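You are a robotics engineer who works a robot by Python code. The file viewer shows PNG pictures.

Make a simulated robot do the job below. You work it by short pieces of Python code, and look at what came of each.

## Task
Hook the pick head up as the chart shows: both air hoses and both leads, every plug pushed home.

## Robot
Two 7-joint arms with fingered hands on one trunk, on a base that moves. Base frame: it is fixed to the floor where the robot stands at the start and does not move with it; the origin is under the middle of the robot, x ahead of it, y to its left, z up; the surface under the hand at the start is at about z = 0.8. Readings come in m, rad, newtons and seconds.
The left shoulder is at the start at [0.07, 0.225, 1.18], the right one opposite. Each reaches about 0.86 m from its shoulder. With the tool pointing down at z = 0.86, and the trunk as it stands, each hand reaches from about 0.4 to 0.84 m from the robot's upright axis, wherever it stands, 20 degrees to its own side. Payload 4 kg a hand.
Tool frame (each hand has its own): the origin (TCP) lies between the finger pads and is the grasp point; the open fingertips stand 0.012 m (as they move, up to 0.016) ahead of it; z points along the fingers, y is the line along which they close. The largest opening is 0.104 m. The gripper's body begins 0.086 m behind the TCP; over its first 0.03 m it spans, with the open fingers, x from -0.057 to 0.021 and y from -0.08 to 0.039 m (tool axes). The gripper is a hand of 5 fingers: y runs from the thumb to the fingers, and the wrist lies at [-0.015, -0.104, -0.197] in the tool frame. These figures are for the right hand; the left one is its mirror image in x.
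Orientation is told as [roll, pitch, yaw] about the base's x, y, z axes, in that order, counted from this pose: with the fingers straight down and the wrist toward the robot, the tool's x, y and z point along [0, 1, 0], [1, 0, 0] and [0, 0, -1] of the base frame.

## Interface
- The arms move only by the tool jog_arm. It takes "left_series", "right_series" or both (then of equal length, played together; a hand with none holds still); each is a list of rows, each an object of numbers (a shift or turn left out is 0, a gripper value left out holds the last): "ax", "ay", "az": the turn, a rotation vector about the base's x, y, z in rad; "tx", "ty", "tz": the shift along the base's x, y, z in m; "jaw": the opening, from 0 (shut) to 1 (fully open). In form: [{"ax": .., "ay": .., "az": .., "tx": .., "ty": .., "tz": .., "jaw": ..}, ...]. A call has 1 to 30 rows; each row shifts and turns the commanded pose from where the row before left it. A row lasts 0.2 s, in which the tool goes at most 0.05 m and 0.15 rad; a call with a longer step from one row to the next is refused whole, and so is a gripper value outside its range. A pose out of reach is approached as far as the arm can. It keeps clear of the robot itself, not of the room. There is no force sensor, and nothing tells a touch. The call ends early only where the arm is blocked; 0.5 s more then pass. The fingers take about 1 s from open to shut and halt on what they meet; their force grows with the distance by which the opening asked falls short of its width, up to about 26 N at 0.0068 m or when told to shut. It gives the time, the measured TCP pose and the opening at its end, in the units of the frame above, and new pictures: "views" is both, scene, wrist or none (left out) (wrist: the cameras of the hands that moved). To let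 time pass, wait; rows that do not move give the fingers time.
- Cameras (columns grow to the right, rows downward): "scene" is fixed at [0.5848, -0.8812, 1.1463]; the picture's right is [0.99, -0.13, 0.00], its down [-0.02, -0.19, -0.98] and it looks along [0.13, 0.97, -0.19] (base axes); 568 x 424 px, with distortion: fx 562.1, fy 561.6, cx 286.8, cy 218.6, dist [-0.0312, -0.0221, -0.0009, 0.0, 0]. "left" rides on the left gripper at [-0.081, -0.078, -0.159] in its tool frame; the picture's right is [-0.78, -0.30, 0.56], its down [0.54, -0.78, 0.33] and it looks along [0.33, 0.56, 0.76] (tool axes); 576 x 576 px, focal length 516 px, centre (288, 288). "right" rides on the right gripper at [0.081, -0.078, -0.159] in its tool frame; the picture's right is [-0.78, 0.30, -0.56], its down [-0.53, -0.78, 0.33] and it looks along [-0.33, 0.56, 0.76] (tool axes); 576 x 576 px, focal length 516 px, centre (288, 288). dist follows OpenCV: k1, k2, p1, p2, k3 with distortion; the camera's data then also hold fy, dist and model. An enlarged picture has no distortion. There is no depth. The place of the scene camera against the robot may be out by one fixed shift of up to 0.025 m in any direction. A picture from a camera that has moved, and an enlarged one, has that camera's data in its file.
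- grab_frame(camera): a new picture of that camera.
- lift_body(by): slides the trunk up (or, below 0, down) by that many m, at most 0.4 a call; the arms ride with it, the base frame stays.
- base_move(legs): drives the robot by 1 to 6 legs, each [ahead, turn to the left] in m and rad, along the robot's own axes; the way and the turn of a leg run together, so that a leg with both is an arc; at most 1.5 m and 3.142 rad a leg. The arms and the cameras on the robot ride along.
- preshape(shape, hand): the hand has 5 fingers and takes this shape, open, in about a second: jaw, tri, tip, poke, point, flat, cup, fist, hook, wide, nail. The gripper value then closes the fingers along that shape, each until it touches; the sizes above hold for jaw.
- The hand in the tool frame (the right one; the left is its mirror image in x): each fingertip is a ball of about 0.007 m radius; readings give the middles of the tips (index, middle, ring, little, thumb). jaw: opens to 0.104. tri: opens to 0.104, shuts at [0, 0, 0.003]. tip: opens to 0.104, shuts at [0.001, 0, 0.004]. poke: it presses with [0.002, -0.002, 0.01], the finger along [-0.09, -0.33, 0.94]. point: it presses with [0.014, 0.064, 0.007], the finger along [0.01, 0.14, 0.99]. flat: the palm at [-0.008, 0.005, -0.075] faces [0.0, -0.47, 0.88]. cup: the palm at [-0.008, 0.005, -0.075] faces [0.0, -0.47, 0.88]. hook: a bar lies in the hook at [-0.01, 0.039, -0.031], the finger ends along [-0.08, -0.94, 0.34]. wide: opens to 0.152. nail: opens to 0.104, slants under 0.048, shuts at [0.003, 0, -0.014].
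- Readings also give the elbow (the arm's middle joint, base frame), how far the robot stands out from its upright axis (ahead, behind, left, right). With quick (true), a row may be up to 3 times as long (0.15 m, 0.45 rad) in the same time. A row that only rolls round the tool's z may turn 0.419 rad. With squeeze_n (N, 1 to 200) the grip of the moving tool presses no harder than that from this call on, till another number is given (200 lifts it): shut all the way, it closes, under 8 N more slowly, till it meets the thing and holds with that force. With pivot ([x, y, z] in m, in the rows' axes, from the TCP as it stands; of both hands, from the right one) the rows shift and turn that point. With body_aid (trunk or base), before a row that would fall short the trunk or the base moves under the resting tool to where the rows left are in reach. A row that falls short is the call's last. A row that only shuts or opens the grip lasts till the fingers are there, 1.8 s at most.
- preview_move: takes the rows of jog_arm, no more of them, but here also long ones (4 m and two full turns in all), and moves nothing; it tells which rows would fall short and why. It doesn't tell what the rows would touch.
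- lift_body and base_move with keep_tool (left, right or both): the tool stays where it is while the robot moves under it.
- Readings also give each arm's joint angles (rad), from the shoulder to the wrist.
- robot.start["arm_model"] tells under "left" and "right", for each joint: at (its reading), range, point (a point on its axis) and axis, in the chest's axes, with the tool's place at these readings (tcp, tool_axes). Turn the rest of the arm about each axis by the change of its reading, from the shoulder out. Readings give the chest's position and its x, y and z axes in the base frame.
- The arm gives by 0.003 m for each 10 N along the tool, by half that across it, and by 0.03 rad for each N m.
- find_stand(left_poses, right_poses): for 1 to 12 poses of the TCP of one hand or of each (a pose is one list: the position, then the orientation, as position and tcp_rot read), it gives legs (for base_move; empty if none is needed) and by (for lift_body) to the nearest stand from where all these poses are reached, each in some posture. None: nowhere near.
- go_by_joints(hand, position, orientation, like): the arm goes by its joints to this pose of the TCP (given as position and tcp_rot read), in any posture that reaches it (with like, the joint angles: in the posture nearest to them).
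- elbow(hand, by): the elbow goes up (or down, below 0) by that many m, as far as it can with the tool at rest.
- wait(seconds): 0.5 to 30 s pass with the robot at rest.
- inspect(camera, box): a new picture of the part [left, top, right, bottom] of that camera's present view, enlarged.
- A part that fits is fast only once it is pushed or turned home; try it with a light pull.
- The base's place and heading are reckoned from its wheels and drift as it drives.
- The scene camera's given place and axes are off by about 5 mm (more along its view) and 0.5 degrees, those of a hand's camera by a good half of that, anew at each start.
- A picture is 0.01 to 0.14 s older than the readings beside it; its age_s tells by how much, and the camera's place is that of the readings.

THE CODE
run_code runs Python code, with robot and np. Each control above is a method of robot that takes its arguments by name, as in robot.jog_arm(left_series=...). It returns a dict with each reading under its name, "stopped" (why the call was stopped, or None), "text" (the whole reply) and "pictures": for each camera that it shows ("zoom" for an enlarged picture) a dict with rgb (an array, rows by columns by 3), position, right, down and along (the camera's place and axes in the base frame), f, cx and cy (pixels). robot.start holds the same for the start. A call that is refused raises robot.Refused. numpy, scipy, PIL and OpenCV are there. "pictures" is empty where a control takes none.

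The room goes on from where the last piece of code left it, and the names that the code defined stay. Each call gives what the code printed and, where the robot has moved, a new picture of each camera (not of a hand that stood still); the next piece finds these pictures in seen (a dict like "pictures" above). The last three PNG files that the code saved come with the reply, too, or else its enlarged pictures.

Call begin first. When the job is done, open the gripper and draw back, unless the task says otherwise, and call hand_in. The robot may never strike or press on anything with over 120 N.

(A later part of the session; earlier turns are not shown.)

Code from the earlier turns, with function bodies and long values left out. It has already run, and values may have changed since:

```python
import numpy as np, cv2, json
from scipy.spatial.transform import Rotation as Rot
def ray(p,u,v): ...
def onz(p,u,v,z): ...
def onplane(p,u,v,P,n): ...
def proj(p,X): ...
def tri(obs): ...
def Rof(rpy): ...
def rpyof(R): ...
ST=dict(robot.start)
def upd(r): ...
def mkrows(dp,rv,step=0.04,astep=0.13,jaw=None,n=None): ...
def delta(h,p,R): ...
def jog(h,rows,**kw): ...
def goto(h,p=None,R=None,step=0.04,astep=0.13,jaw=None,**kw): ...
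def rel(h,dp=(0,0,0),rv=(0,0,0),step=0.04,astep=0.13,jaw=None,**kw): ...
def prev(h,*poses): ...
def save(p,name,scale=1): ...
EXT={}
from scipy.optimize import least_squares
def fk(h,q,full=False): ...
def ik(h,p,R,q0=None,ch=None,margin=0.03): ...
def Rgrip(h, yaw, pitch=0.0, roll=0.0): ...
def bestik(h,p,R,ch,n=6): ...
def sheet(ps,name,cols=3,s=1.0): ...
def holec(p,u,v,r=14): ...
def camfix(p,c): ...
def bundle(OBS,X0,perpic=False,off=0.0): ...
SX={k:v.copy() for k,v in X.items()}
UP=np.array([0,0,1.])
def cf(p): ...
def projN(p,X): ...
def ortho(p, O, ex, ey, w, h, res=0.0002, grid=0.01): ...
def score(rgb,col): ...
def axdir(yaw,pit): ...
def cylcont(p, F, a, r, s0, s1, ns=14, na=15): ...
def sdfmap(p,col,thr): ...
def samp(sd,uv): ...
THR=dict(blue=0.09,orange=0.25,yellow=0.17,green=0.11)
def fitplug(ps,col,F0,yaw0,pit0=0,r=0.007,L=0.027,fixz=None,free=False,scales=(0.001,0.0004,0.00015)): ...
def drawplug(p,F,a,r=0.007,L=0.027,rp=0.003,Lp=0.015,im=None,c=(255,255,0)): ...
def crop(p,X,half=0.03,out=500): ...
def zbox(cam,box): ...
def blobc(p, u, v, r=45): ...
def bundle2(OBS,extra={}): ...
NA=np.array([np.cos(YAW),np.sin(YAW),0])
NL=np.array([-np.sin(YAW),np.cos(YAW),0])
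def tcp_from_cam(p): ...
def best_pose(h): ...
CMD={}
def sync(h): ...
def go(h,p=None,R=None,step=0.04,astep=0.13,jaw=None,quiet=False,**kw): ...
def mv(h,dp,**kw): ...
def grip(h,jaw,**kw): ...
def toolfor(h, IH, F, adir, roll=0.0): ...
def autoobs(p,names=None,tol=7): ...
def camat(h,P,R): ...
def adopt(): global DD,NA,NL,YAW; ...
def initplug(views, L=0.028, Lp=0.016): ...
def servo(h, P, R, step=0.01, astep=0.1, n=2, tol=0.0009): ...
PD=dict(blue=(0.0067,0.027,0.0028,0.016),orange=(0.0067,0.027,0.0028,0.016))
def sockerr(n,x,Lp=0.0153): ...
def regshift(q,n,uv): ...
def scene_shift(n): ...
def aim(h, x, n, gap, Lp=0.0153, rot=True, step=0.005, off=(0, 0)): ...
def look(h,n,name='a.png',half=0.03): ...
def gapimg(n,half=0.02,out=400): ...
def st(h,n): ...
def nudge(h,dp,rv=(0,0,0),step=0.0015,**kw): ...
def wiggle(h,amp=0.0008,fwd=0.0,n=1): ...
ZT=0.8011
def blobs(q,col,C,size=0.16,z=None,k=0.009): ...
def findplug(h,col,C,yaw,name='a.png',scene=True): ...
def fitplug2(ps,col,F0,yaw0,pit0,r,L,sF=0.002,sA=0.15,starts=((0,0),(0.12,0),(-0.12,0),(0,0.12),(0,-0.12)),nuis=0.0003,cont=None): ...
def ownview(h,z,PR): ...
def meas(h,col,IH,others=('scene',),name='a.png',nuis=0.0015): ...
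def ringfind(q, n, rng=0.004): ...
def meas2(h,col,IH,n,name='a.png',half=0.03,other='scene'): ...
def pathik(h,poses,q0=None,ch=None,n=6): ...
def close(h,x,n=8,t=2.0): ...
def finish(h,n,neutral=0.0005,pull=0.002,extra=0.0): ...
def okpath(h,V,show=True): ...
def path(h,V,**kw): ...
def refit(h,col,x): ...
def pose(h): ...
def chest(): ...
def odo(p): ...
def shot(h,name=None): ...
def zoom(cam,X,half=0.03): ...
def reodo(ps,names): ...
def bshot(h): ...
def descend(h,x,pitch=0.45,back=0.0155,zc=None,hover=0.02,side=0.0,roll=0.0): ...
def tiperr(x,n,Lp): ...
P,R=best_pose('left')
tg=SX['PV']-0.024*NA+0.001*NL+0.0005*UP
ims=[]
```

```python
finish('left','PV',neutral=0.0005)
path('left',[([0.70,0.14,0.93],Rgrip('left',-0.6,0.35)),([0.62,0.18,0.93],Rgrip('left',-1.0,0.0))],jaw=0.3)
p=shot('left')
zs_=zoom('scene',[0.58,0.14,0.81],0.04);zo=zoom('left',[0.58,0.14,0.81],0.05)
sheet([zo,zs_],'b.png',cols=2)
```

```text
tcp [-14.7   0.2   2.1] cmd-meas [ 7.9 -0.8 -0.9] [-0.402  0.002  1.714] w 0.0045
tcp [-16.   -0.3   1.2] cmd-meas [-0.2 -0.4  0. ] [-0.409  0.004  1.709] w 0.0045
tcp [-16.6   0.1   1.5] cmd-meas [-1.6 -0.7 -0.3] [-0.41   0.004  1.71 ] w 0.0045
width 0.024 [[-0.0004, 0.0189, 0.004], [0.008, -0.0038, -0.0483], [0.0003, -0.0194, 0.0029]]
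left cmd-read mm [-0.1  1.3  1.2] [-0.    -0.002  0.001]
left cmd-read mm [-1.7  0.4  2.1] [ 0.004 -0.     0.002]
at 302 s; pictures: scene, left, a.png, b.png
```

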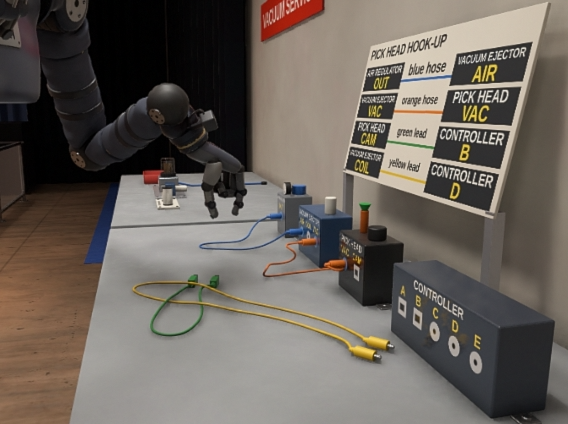

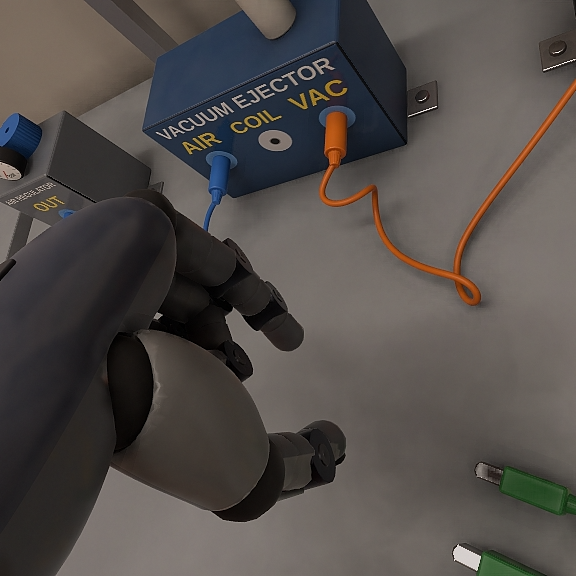

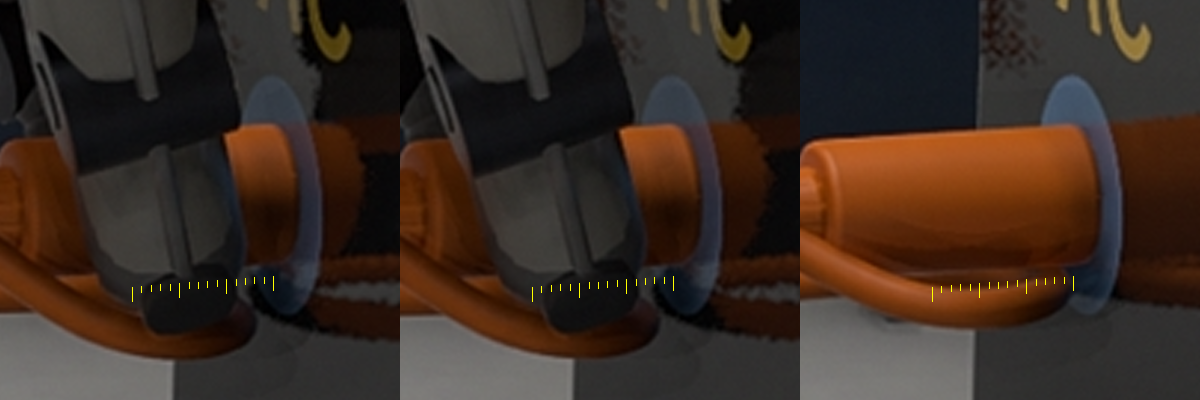

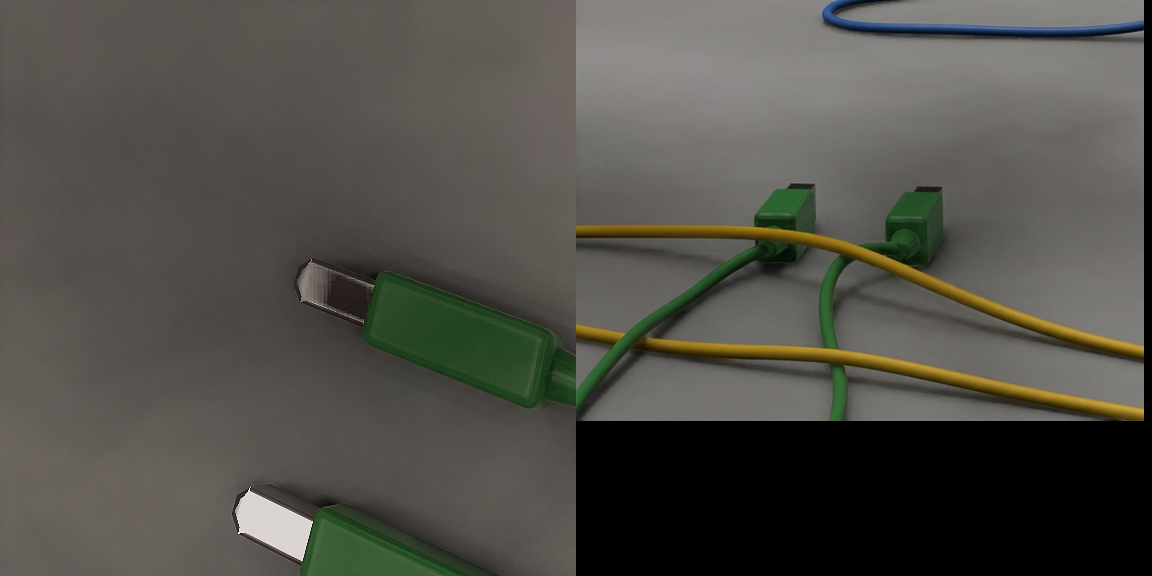

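```python
def lookpose(h,target,campos,uv=None,roll=None):
    # tool poses that put the camera at campos with target at pixel uv; list over rolls
    t,E=EXT[h];uv=uv or ((450,230) if h=='left' else (126,230))
    dc=np.array([(uv[0]-288)/516,(uv[1]-288)/516,1]);dc/=np.linalg.norm(dc);dt=E@dc
    d=np.array(target,float)-campos;d/=np.linalg.norm(d)
    R1=Rot.align_vectors([d],[dt])[0].as_matrix();out=[]
    for a in np.linspace(0,2*np.pi,24,endpoint=False):
        R=Rot.from_rotvec(d*a).as_matrix()@R1;out.append((np.array(campos)-R@t,R))
    return out
def handlow(h,P,R):
    s=1 if h=='right' else -1
    pts=np.array([[s*x,y,z] for x in(-0.058,0.024) for y in(-0.068,0.05) for z in(-0.129,-0.04)]+[[0,0.03,0.012],[0,-0.03,0.012],[-0.015*s,-0.104,-0.197],[0.081*s,-0.078,-0.159]])
    return P+pts@R.T
def choose(h,cands,zmin=0.87,xmax=0.78):
    out=[];P0,Rc=CMD[h]
    for P,R in cands:
        W=handlow(h,P,R)
        if W[:,2].min()<zmin or W[:,0].max()>xmax: continue
        q,e,el=ik(h,P,R,margin=0.08)
        if e<1e-3 and el[2]>0.93: out.append((np.abs(q-ST[h+'_joint angles']).sum(),P,R))
    return sorted(out,key=lambda k:k[0])
GC=np.array([0.585,0.135,0.81]);views=[]
for cp,uv in (([0.585,0.135,1.08],(450,300)),([0.64,0.40,1.0],(480,200)),([0.42,0.20,1.02],(480,200))):
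    c=choose('left',lookpose('left',GC,np.array(cp),uv));print(len(c),c and (c[0][0],c[0][1],rpyof(c[0][2])))
    if c and path('left',[c[0][1:]]):
        views.append(cf(ownview('left',zoom('left',GC,0.05),best_pose('left'))))
sheet(views,'a.png',cols=3)
```

```text
15 (np.float64(1.339298372740778), array([0.5391, 0.1776, 0.8944]), array([-0.1085,  0.4382,  0.8306]))
left cmd-read mm [-1.3  0.  -0.7] [-0.002 -0.    -0.004]
8 (np.float64(2.8474781429967475), array([0.5256, 0.2584, 0.9278]), array([1.2911, 1.3957, 2.7196]))
left cmd-read mm [-0.9  0.8 -0.2] [ 0.     0.006 -0.   ]
3 (np.float64(5.223891303314974), array([0.5625, 0.2402, 0.8918]), array([ 0.2221, -0.1174, -0.6009]))
left cmd-read mm [-0.2  2.1  0.5] [-0.004 -0.003  0.005]
at 310 s; pictures: scene, left, a.png
```

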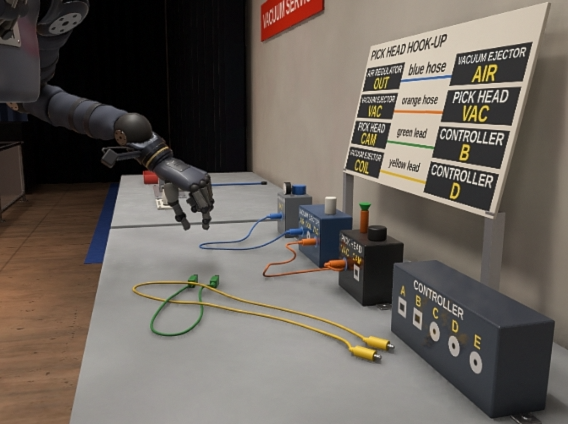

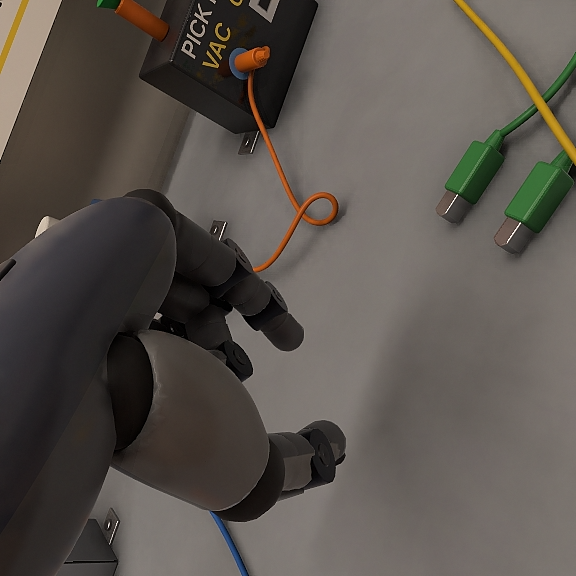

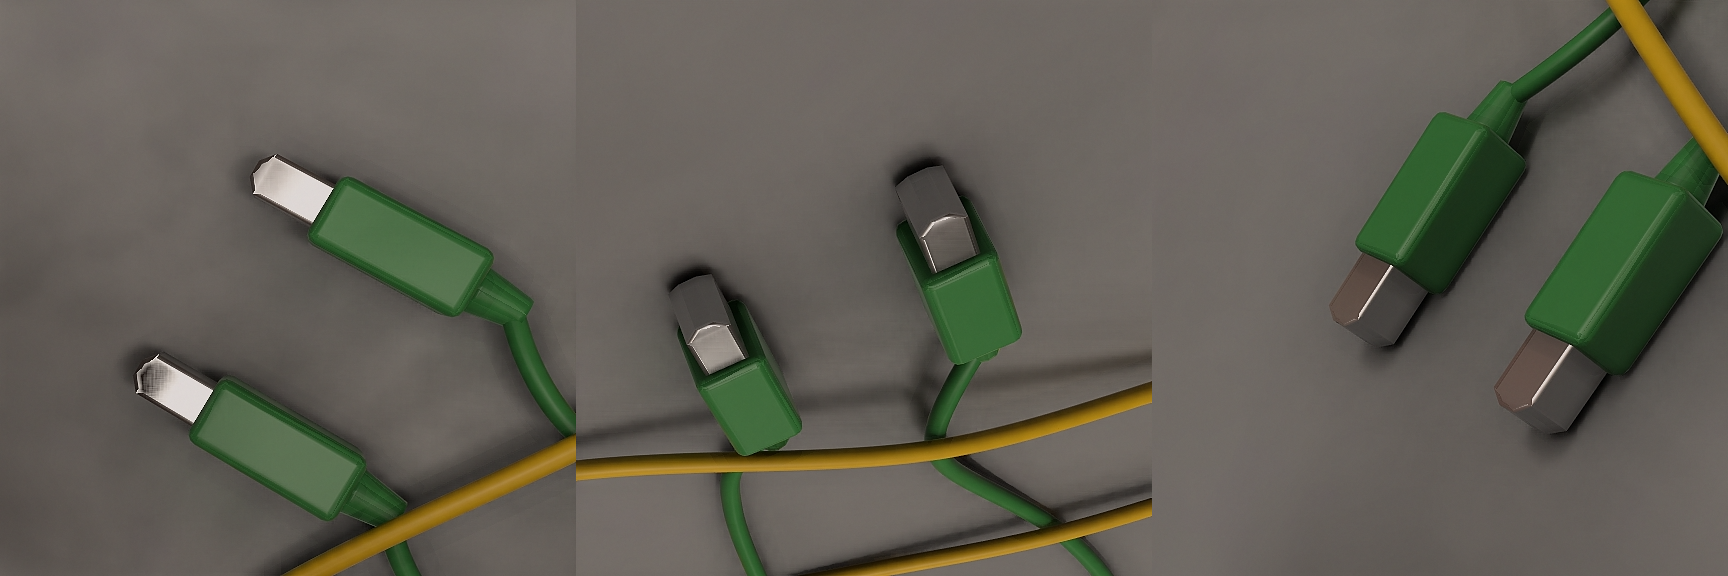

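```python
from scipy.spatial import ConvexHull
def boxR(yaw,pit,roll):
    a=axdir(yaw,pit);l=np.cross(UP,a);l/=np.linalg.norm(l);u=np.cross(a,l)
    return Rot.from_rotvec(a*roll).as_matrix()@np.c_[a,l,u]
RR=0.0012
def boxcorn(F,R,dim,rr=RR,s=None):
    L,W,H=dim;s=s or (-L+rr,-rr)
    return F+np.array([[a,b*(W/2-rr),c*(H/2-rr)] for a in s for b in(-1,1) for c in(-1,1)])@R.T
def hullplan(p,C,n=70):
    uv=projN(p,C);v=ConvexHull(uv).vertices;e=np.linalg.norm(uv[np.roll(v,-1)]-uv[v],axis=1)
    out=[]
    for i,j,l in zip(v,np.roll(v,-1),e):
        k=int(round(n*l/e.sum()))
        out+=[(i,j,t) for t in (np.arange(k)+.5)/max(k,1)]
    return np.array(out)
def hullpts(p,C,plan,rr=RR):
    uv=projN(p,C);A,B=uv[plan[:,0].astype(int)],uv[plan[:,1].astype(int)];d=B-A;n=np.c_[d[:,1],-d[:,0]];n/=np.linalg.norm(n,axis=1)[:,None]+1e-9
    return A+d*plan[:,2:]+n*rr*p['f']/((C.mean(0)-p['position'])@p['along'])
def fitbox6(ps,x0,dim,free=False,nuis=0.0005,sF=0.003,sA=(0.15,0.15,0.15),starts=((0,0),),scales=(0.002,0.001,0.0004,0.0002),col='green'):
    sds=[sdfmap(p,col,THR[col]) for p in ps];n=len(ps);x00=np.array(x0,float);dim=np.array(dim)
    def corn(x,k):
        F=x[:3] if k==0 else x[:3]+x[9+2*(k-1)]*ps[k]['right']+x[10+2*(k-1)]*ps[k]['down']
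        return boxcorn(F,boxR(*x[3:6]),x[6:9])
    def errs(x,pl):
        return np.concatenate([samp(sds[k],hullpts(ps[k],corn(x,k),pl[k]))*((x[:3]-ps[k]['position'])@ps[k]['along'])/ps[k]['f'] for k in range(n)])
    def f(x,sc,pl):
        e=errs(x,pl)/sc;k=np.where(e>0,1.0,0.25)
        return np.r_[e/np.sqrt(1+k*e*e)*1.5,(x[:3]-x00[:3])/sF,(x[3:6]-x00[3:6])/np.array(sA),(x[6:9]-dim)/(0.003 if free else 1e-5),x[9:]/nuis]
    hs=np.diag([2e-5]*3+[1e-3]*3+[2e-5]*(3+2*n-2));best=None
    for dy,dp in starts:
        c=x00[:3]-0.014*axdir(*x00[3:5])
        x=np.r_[c+0.014*axdir(x00[3]+dy,x00[4]+dp),x00[3]+dy,x00[4]+dp,x00[5],dim,np.zeros(2*n-2)]
        for sc in scales:
            pl=[hullplan(ps[k],corn(x,k)) for k in range(n)]
            s=least_squares(f,x,args=(sc,pl),x_scale=np.diag(hs)*50,max_nfev=25,jac=lambda x,sc,pl:np.array([(f(x+h,sc,pl)-f(x-h,sc,pl))/(2*h.sum()) for h in hs]).T);x=s.x
        g=np.mean(np.abs(errs(x,pl))<0.00025)
        if best is None or s.cost<best[0]: best=(s.cost,x,g)
    return best[1],best[2]
def drawbox(p,x,dim,shell,im=None):
    im=p['rgb'].copy() if im is None else im;R=boxR(*x[3:6])
    for C in (boxcorn(x[:3],R,dim,0),boxcorn(x[:3],R,shell,0,(0,shell[0]))):
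        uv=projN(p,C)
        for i in range(8):
            for b in (1,2,4):
                if i<i^b:
                    for t in np.linspace(0,1,max(2,int(np.linalg.norm(uv[i]-uv[i^b])/7))):
                        u,v=uv[i]+t*(uv[i^b]-uv[i]);cv2.circle(im,(int(round(u)),int(round(v))),1,(255,255,0),-1)
    return im
A,B=onz(views[0],328,210,0.817),onz(views[0],476,283,0.817);print(A,B)
g2,g=fitbox6(views+[cf(zs_)],np.r_[A[:2],0.8095,np.arctan2(*(A-B)[1::-1]),0,0],(0.03,0.013,0.017),free=True);print(g2,g)
A,B=onz(views[0],205,408,0.817),onz(views[0],348,487,0.817);print(A,B)
g1,g=fitbox6(views+[cf(zs_)],np.r_[A[:2],0.8095,np.arctan2(*(A-B)[1::-1]),0,0],g2[6:9],free=True);print(g1,g)
sheet([drawbox(crop(q,g2[:3],0.035,420),g2,g2[6:9],(0.014,0.008,0.012)) for q in views+[cf(zs_)]],'a.png',cols=4)
```

```text
[0.5999 0.1327 0.817 ] [0.5956 0.1071 0.817 ]
[ 0.6011  0.1352  0.8092  1.3673  0.0002 -0.0003  0.0276  0.0123  0.0154  0.0001  0.001   0.0026 -0.0015 -0.0014 -0.0001] 0.6967509025270758
[0.5614 0.141  0.817 ] [0.5569 0.1151 0.817 ]
[ 0.5612  0.1428  0.8094  1.3736  0.0047  0.0182  0.0274  0.012   0.0159  0.0004  0.0009  0.0023 -0.0014 -0.0012 -0.0003] 0.6774193548387096
at 310 s; pictures: a.png
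```

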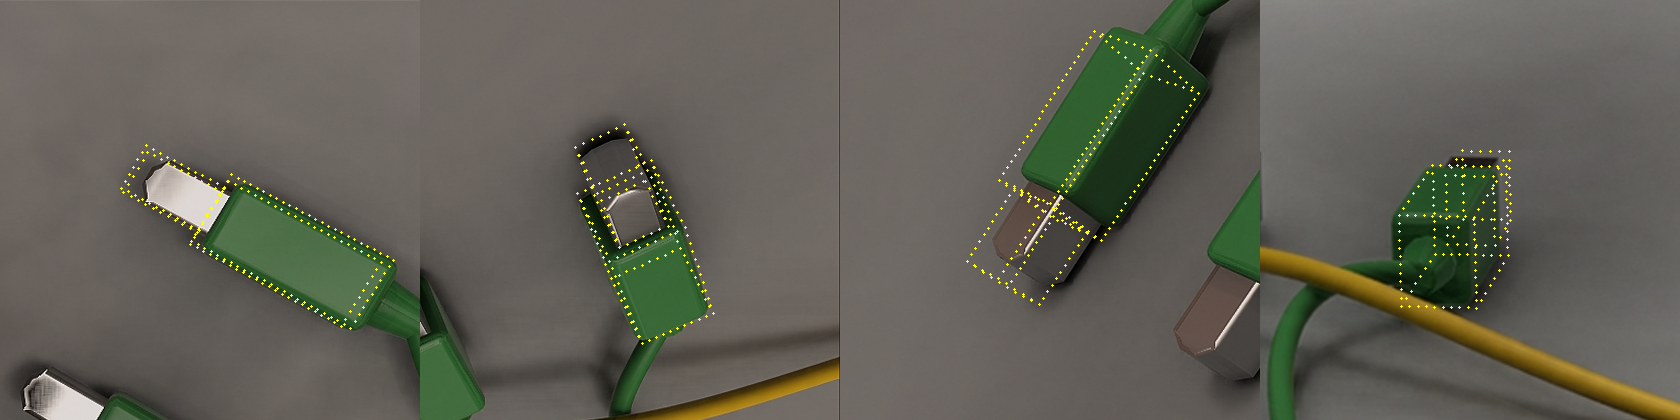

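```python
PD['yellow']=(0.0067,0.027,0.0028,0.012)
Y1=np.array([0.80,-0.175,0.808]);Rg=Rgrip('left',-1.0,0.45)
V=[([0.66,0.08,0.95],Rgrip('left',-1.1,0.3)),(Y1+[-0.04,0.03,0.09],Rg)]
okpath('left',V+[(Y1,Rg)]);pathik('left',V+[(Y1,Rg)])
print(pose('right')[0])
if path('left',V):
    p=shot('left');q=cf(ownview('left',p,best_pose('left')));b=blobs(q,'yellow',Y1);print(b)
    save(ortho(q,[0.80,-0.19,0.808],[0,-1,0],[1,0,0],0.16,0.16,0.00025),'a.png')
```

```text
every row is in reach
[0.66 0.08 0.95] [-0.19 -0.11 -0.01  2.33 -0.35 -1.47  0.77] 0.0 [0.27 0.17 0.98]
[ 0.76  -0.145  0.898] [ 0.21 -0.37 -0.2   1.53 -0.75 -1.17  1.3 ] 0.0 [0.36 0.05 1.01]
[ 0.8   -0.175  0.808] [ 0.39 -0.33 -0.17  1.01 -0.82 -0.92  1.6 ] 0.0 [0.42 0.04 1.03]
[ 0.4418 -0.4701  1.1782]
left cmd-read mm [0.5 1.4 0.1] [-0.001 -0.004 -0.004]
left cmd-read mm [-1.2  1.7  1.5] [-0.002 -0.     0.004]
[(array([ 0.8159, -0.179 ]), np.float64(2.4115489261340475), 491.03999999999996), (array([ 0.7896, -0.2079]), np.float64(2.4074710750439423), 457.9200000000001)]
at 315 s; pictures: scene, left, a.png
```

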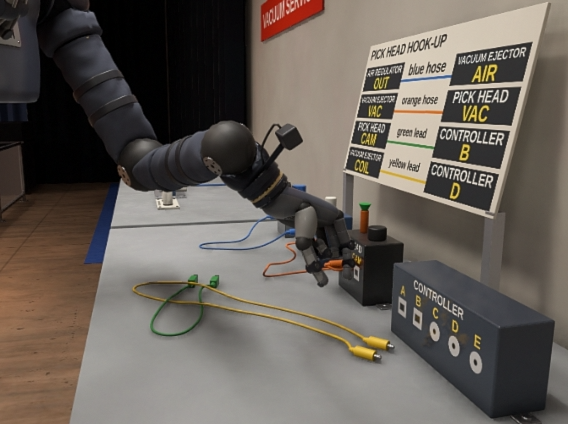

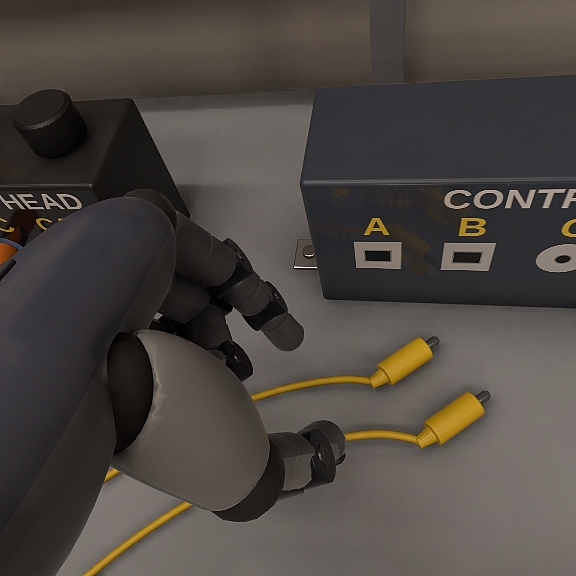

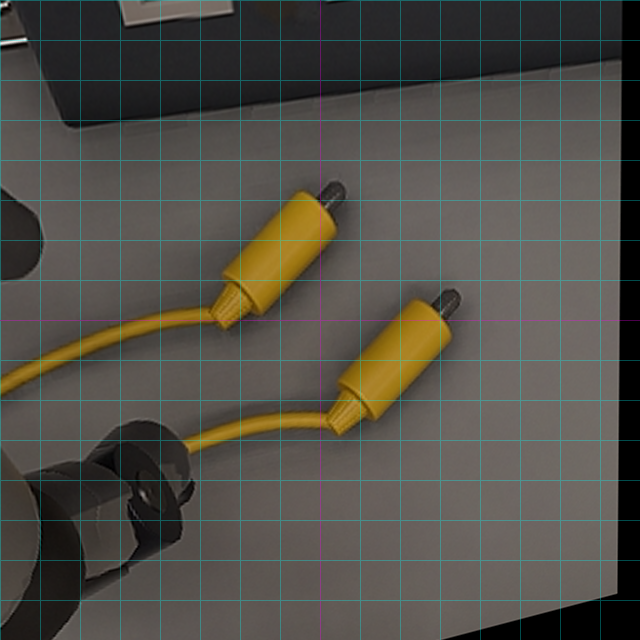

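```python
qo=cf(ownview('left',zoom('left',[0.806,-0.195,0.808],0.045),best_pose('left')));qs=cf(zoom('scene',[0.81,-0.195,0.808],0.04))
y1,g=fitplug([qo],'yellow',np.r_[np.array([0.8159,-0.179])+0.0145*axdir(-0.73,0)[:2],0.8078],-0.73,r=0.0067,L=0.027,fixz=0.8078,free=True);print(y1,g)
y2,g=fitplug([qo],'yellow',np.r_[np.array([0.7896,-0.2079])+0.0145*axdir(-0.73,0)[:2],0.8078],-0.73,r=0.0067,L=0.027,fixz=0.8078,free=True);print(y2,g)
sheet([drawplug(crop(q,y1[:3],0.03,500),y1[:3],axdir(*y1[3:5]),y1[5],y1[6],0.0028,0.010) for q in (qo,qs)],'a.png',cols=2)
Cn=y1[:3]-0.0155*axdir(y1[3],0);Rg=Rgrip('left',y1[3],0.45,0.04)
IH0=dict(F=np.array([-0.013,-0.002,0.0115]),a=np.array([-0.9,0,0.435]))
Pt,Rt=toolfor('left',IH0,SX['COIL']-0.03*NA,NA)
VY=[(Cn+[-0.02,0.01,0.05],Rg),([0.76,-0.06,0.95],Rgrip('left',-0.5,0.45)),([0.74,0.12,0.97],Rgrip('left',-0.15,0.45)),([0.73,0.27,0.93],Rgrip('left',0.12,0.45)),(Pt,Rt),(Pt+0.04*NA,Rt)]
okpath('left',[(Cn+[0,0,0.03],Rg),(Cn,Rg)]+VY);pathik('left',[(Cn,Rg)]+VY);
```

```text
[ 0.8267 -0.1894  0.8078 -0.7481 -0.0003  0.0069  0.0275] 0.9433962264150944
[ 0.8    -0.218   0.8078 -0.7506 -0.0003  0.0069  0.0274] 0.9056603773584906
every row is in reach
[ 0.815 -0.179  0.808] [ 0.66 -0.18 -0.78  0.71 -0.48 -1.22  2.21] 0.0 [0.5  0.05 1.07]
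[ 0.795 -0.169  0.858] [ 0.58 -0.1  -0.78  1.08 -0.46 -1.43  2.08] 0.0 [0.49 0.08 1.04]
[ 0.76 -0.06  0.95] [ 0.44  0.07 -0.65  1.67 -0.47 -1.88  1.98] 0.0 [0.47 0.15 1.02]
[0.74 0.12 0.97] [ 0.19  0.15 -0.27  1.99 -0.63 -1.98  1.85] 0.0 [0.41 0.2  0.99]
[0.73 0.27 0.93] [ 0.01  0.26  0.05  1.98 -0.53 -1.87  1.94] 0.0 [0.37 0.26 0.99]
[0.752 0.283 0.856] [ 0.01  0.25  0.05  1.73 -0.51 -1.65  2.07] 0.0 [0.37 0.26 0.99]
[0.792 0.288 0.856] [ 0.13  0.27  0.05  1.59 -0.49 -1.61  2.06] 0.0 [0.41 0.25 1.  ]
at 315 s; pictures: scene, a.png
```

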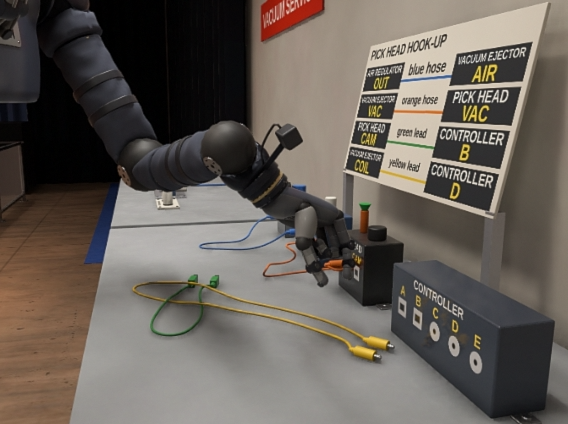

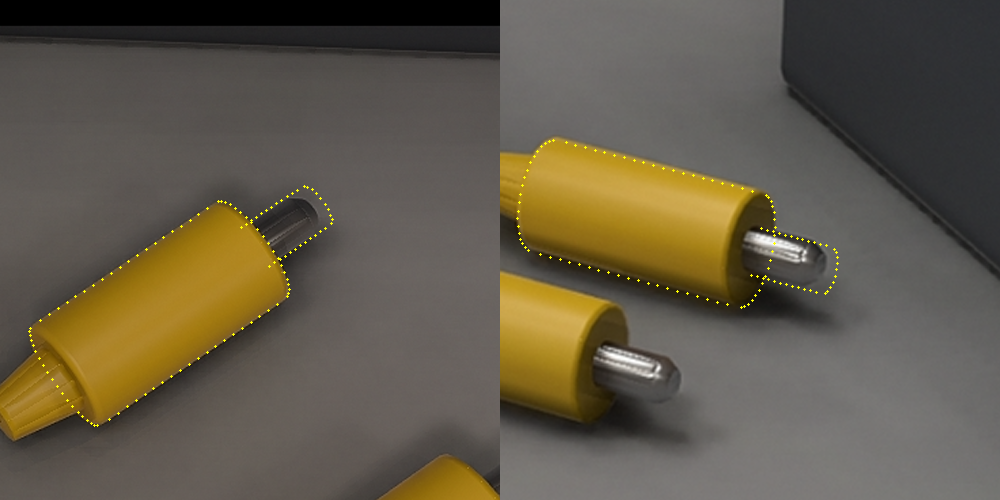

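```python
PD['yellow']=(0.0068,0.0273,0.0026,0.009)
grip('left',0.23,squeeze_n=200)
go('left',Cn+[-0.003,0.003,0.035],Rg,step=0.02)
x,g,im=refit('left','yellow',y1)
assert g>0.45 and abs(x[3]-y1[3])<0.05
Cn,Pg,Rg=descend('left',x,zc=ZT+0.0058,roll=0.04,back=0.0155)
zo=zoom('left',Cn,0.035);z1=zoom('scene',Cn,0.035)
sheet([im,zo,z1],'a.png',cols=3)
```

```text
width 0.02 [[-0.0006, 0.0167, 0.0032], [0.0081, -0.0034, -0.0472], [-0.0002, -0.0181, 0.0026]]
left cmd-read mm [-1.6  2.2  0.6] [-0.001 -0.     0.002]
flat [ 0.8266 -0.1898  0.8079 -0.7467 -0.0001] 0.7358490566037735
left at [ 0.8142 -0.179   0.8305] err mm [-0.2  0.7 -0.5] [-0.001 -0.    -0.005]
down err [ 0.8  0.2 -3. ]
at 320 s; pictures: scene, left, a.png
```

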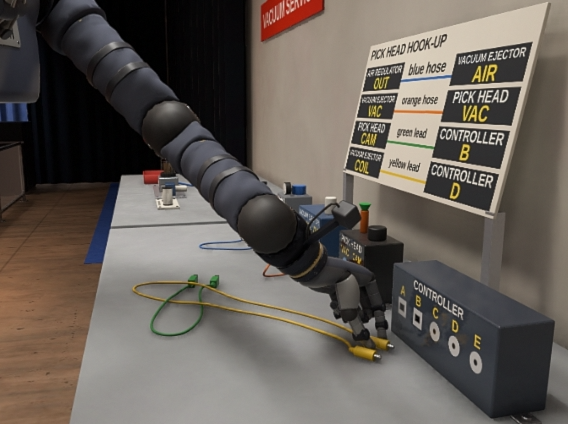

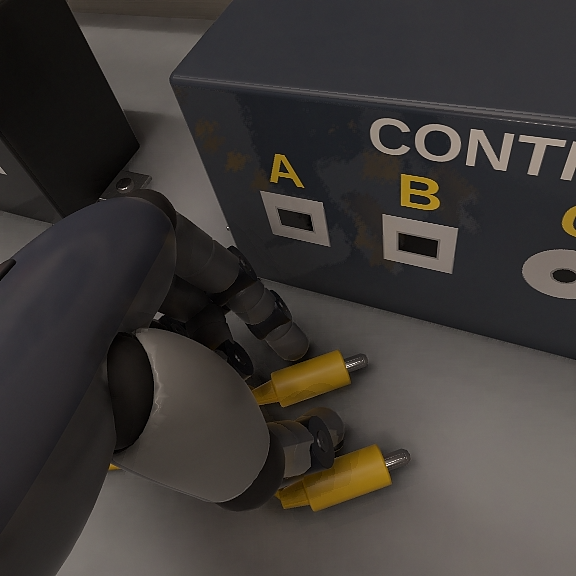

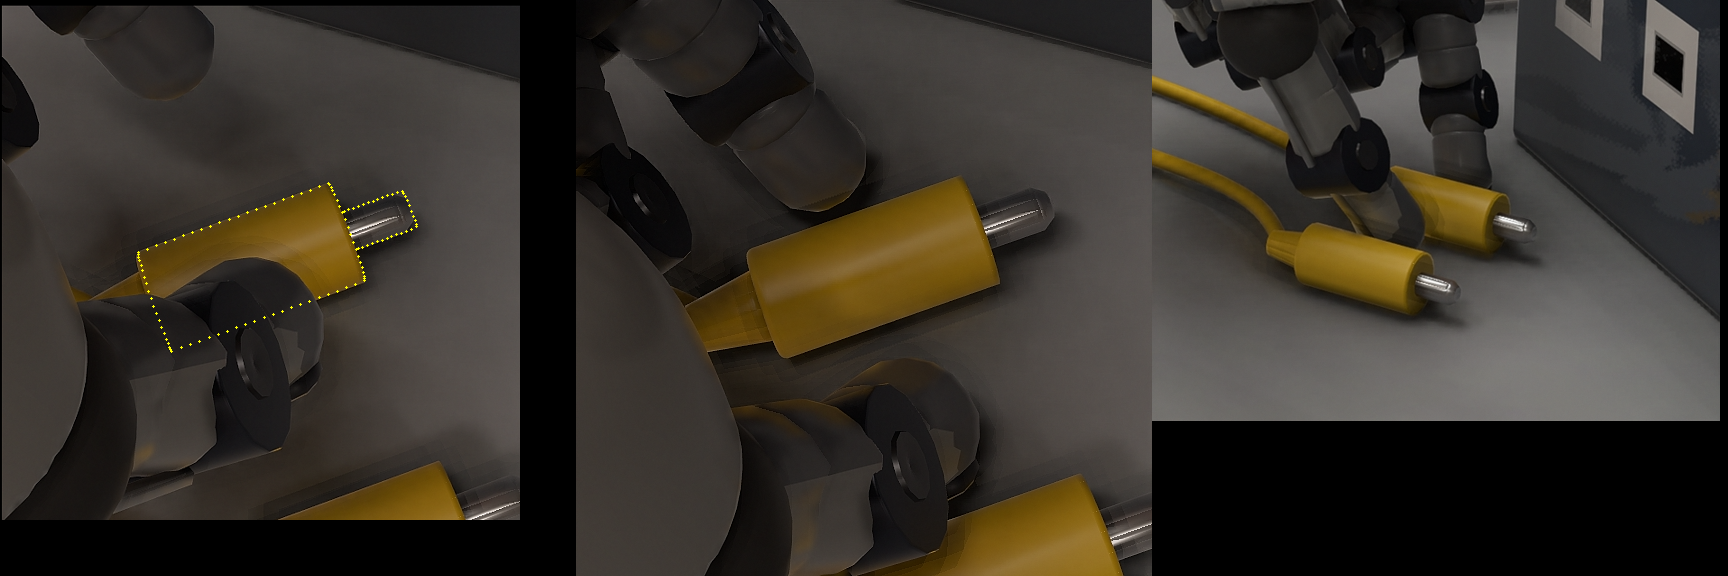

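```python
def gomulti(h,V,step=0.03,astep=0.12,**kw):
    P0,Rc=CMD[h];rows=[]
    for P,R in V:
        rows+=mkrows(np.array(P)-P0,Rot.from_matrix(R@Rc.T).as_rotvec(),step,astep);P0,Rc=np.array(P,float),R
    r=jog(h,rows,**kw);CMD[h]=(P0,Rc);e,a=delta(h,P0,Rc)
    if r.get('stopped') or np.linalg.norm(e)>0.006: print('!! off',e,a,r['text'][:200]);sync(h)
    return r
IH=close('left',x,n=6);print(IH)
mv('left',[0,0,0.012],step=0.006,quiet=True)
gomulti('left',VY[:3]);print(ST['left_grip_width'])
p=shot('left','a.png');save(zbox('scene',[110,130,430,370]),'b.png',1.5)
```

```text
width 0.005 [[-0.0016, 0.0082, 0.0047], [0.0081, -0.0021, -0.0515], [-0.0015, -0.0147, 0.0028]]
w 0.0048 [[-0.0016, 0.0082, 0.0047], [-0.0015, -0.0147, 0.0028]]
{'F': array([-0.0134,  0.001 ,  0.0122]), 'a': array([-0.8994, -0.0029,  0.4371])}
0.0046
at 327 s; pictures: scene, left, a.png, b.png
```

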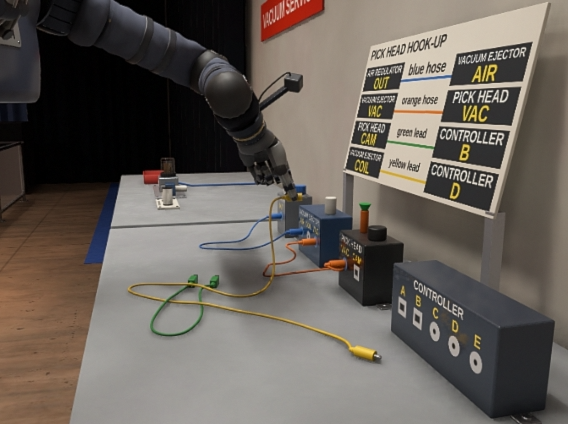

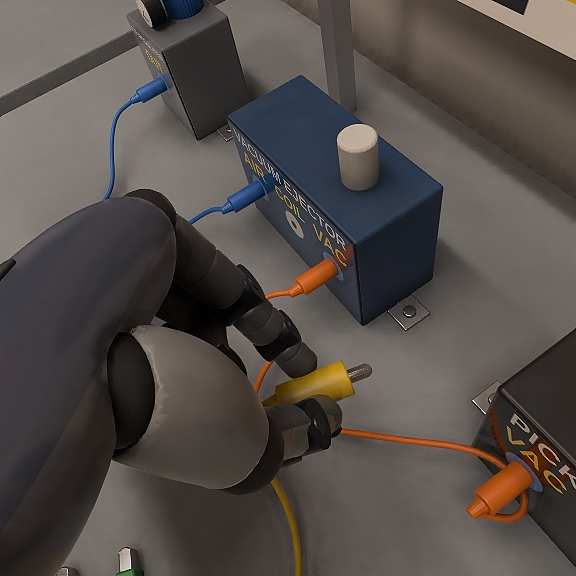

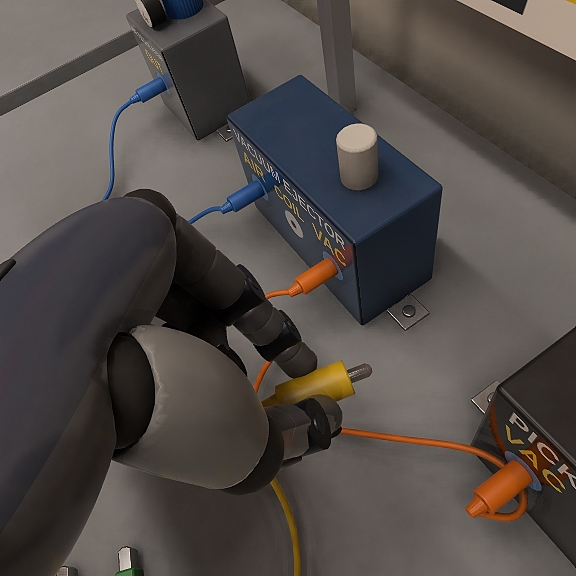

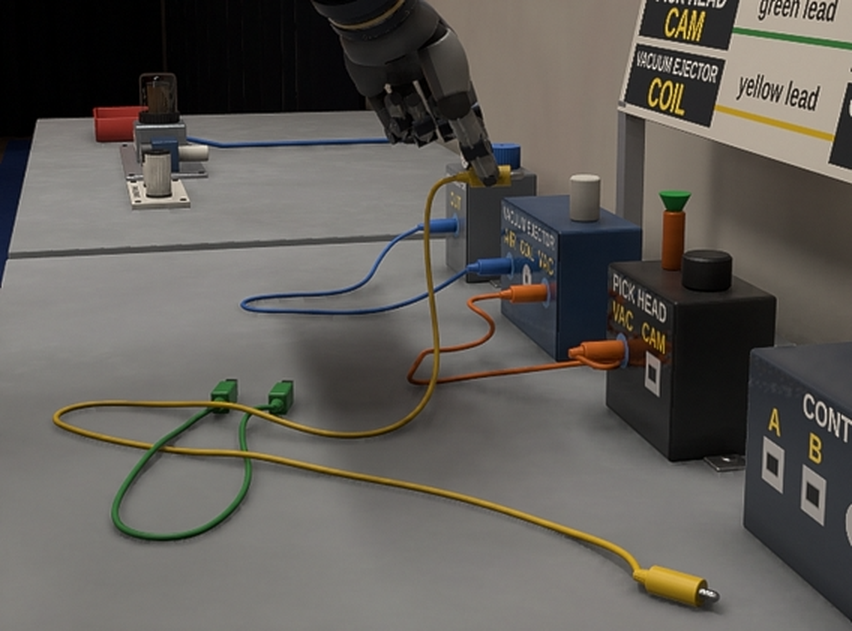

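```python
V=[([0.74,0.18,1.06],Rgrip('left',-0.35,0.5)),([0.72,0.34,1.06],Rgrip('left',-0.3,0.5)),([0.72,0.32,0.96],Rgrip('left',0.0,0.45))]
if okpath('left',V+[(Pt-0.02*NA+0.03*UP,Rt),(Pt,Rt)]):
    gomulti('left',V[:2]);z1=zbox('scene',[110,130,430,370])
    gomulti('left',V[2:]);z2=zbox('scene',[110,130,430,370]);print(ST['left_grip_width'])
    sheet([z1,z2],'a.png',cols=2)
```

```text
every row is in reach
0.0046
at 331 s; pictures: scene, left, a.png
```

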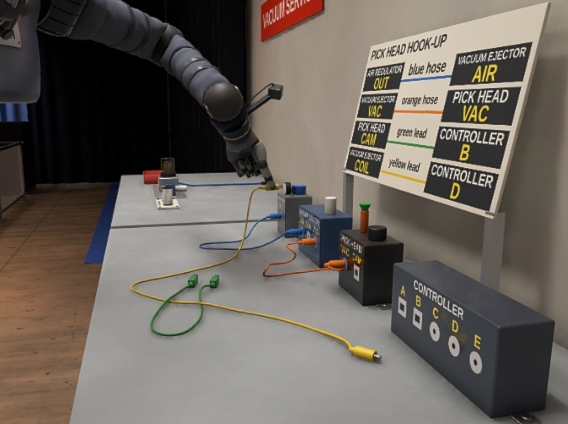

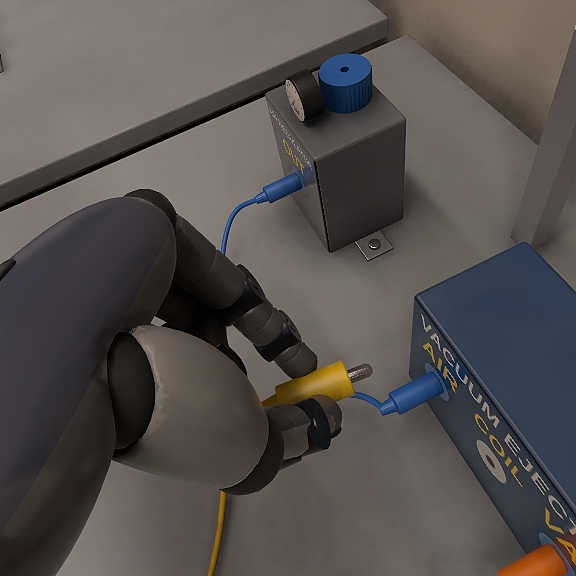

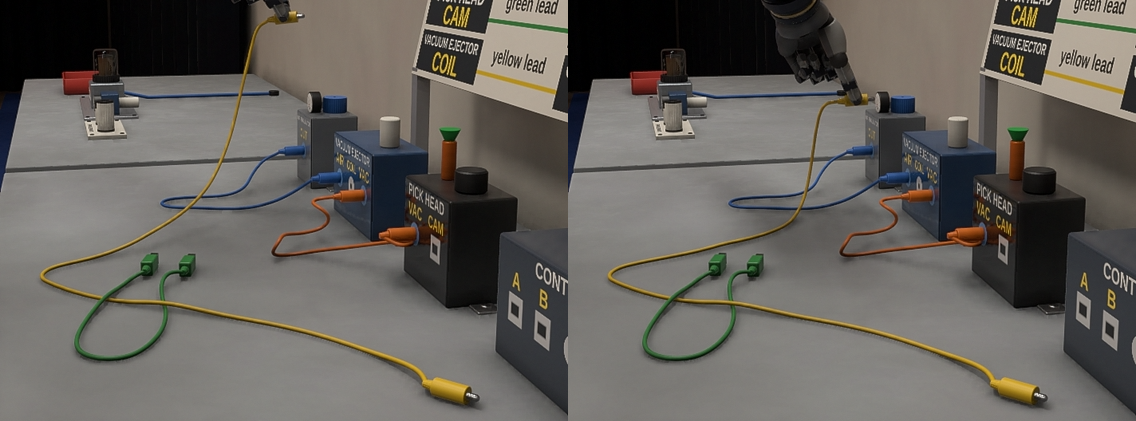

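```python
_score=score
def score(rgb,col):
    s=_score(rgb,col)
    if col=='yellow':
        f=cv2.GaussianBlur(rgb.astype(np.float32),(0,0),0.7);s=s*(f[...,1]>0.6*f[...,0])
    return s
IH=dict(F=np.array([-0.0132,-0.003,0.0125]),a=np.array([-0.895,0.04,0.44]))
Pt,Rt=toolfor('left',IH,SX['COIL']-0.028*NA,NA)
Pm,Rm=best_pose('left');dP=CMD['left'][0]-Pm;dR=Rm.T@CMD['left'][1]
gomulti('left',[(Pt+dP-0.02*NA+0.03*UP,Rt@dR),(Pt+dP,Rt@dR)],step=0.02)
IH,x,qs=meas2('left','yellow',IH,'COIL',half=0.04)
```

```text
shift [-1.1  0.2 -0.2] 1.0 [-0.4  0.  -0.1] 0.83 good 0.59 in hand {'F': array([-0.0142, -0.0035,  0.0129]), 'a': array([-0.9168, -0.002 ,  0.3994])} w 0.0046
tip from COIL along,left,up mm [-18.79  -0.45   0.48] yaw,pitch -0.043 0.043
at 333 s; pictures: scene, left, a.png
```

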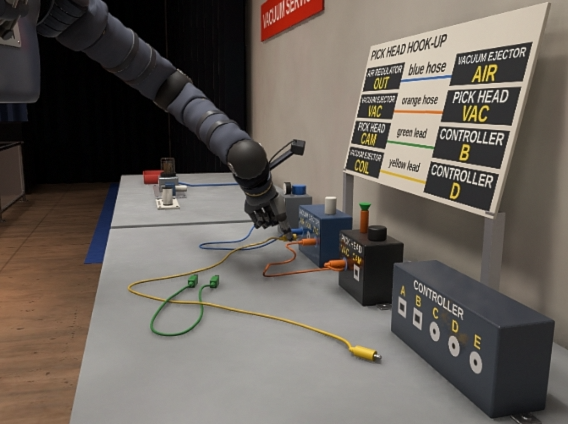

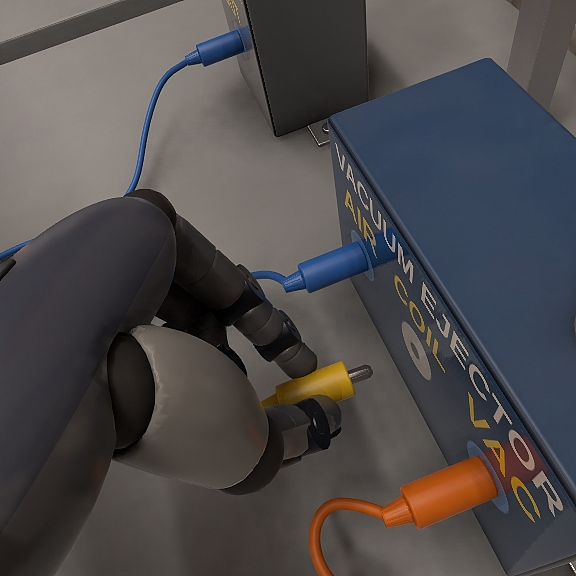

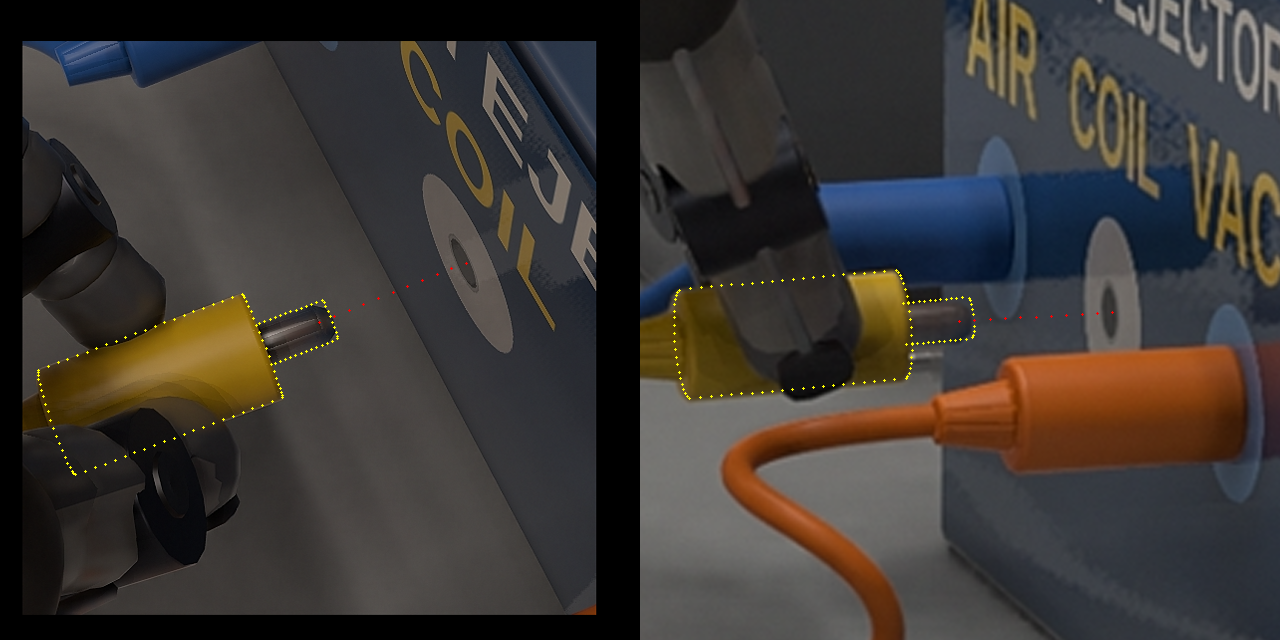

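```python
aim('left',x,'COIL',0.0045,Lp=0.009,off=(0,-0.0001))
IH,x,qs=meas2('left','yellow',IH,'COIL')
e=tiperr(x,'COIL',0.009)
if abs(e[1])<0.002 and abs(e[2])<0.002 and IH['F'][2]<0.016:
    nudge('left',0.002*NA-e[1]*NL-e[2]*UP)
    nudge('left',(-e[0]-0.002+0.0065)*NA);st('left','COIL')
    look('left','COIL','b.png')
```

```text
shift [-0.4 -0.  -0. ] 1.0 [-0.4  0.1 -0.1] 0.84 good 0.59 in hand {'F': array([-0.0141, -0.0035,  0.0127]), 'a': array([-0.9118,  0.0178,  0.4103])} w 0.0046
tip from COIL along,left,up mm [-4.7   1.07 -0.9 ] yaw,pitch 0.023 -0.012
tcp [-19.6   4.1   5.9] cmd-meas [-0.7  0.3 -0.3] [-0.413  0.006  1.7  ] w 0.0041
tcp from socket [-20.5   4.2   5.6] cmd-meas [ 0.1  0.2 -0. ] w 0.0041
at 338 s; pictures: scene, left, a.png, b.png
```

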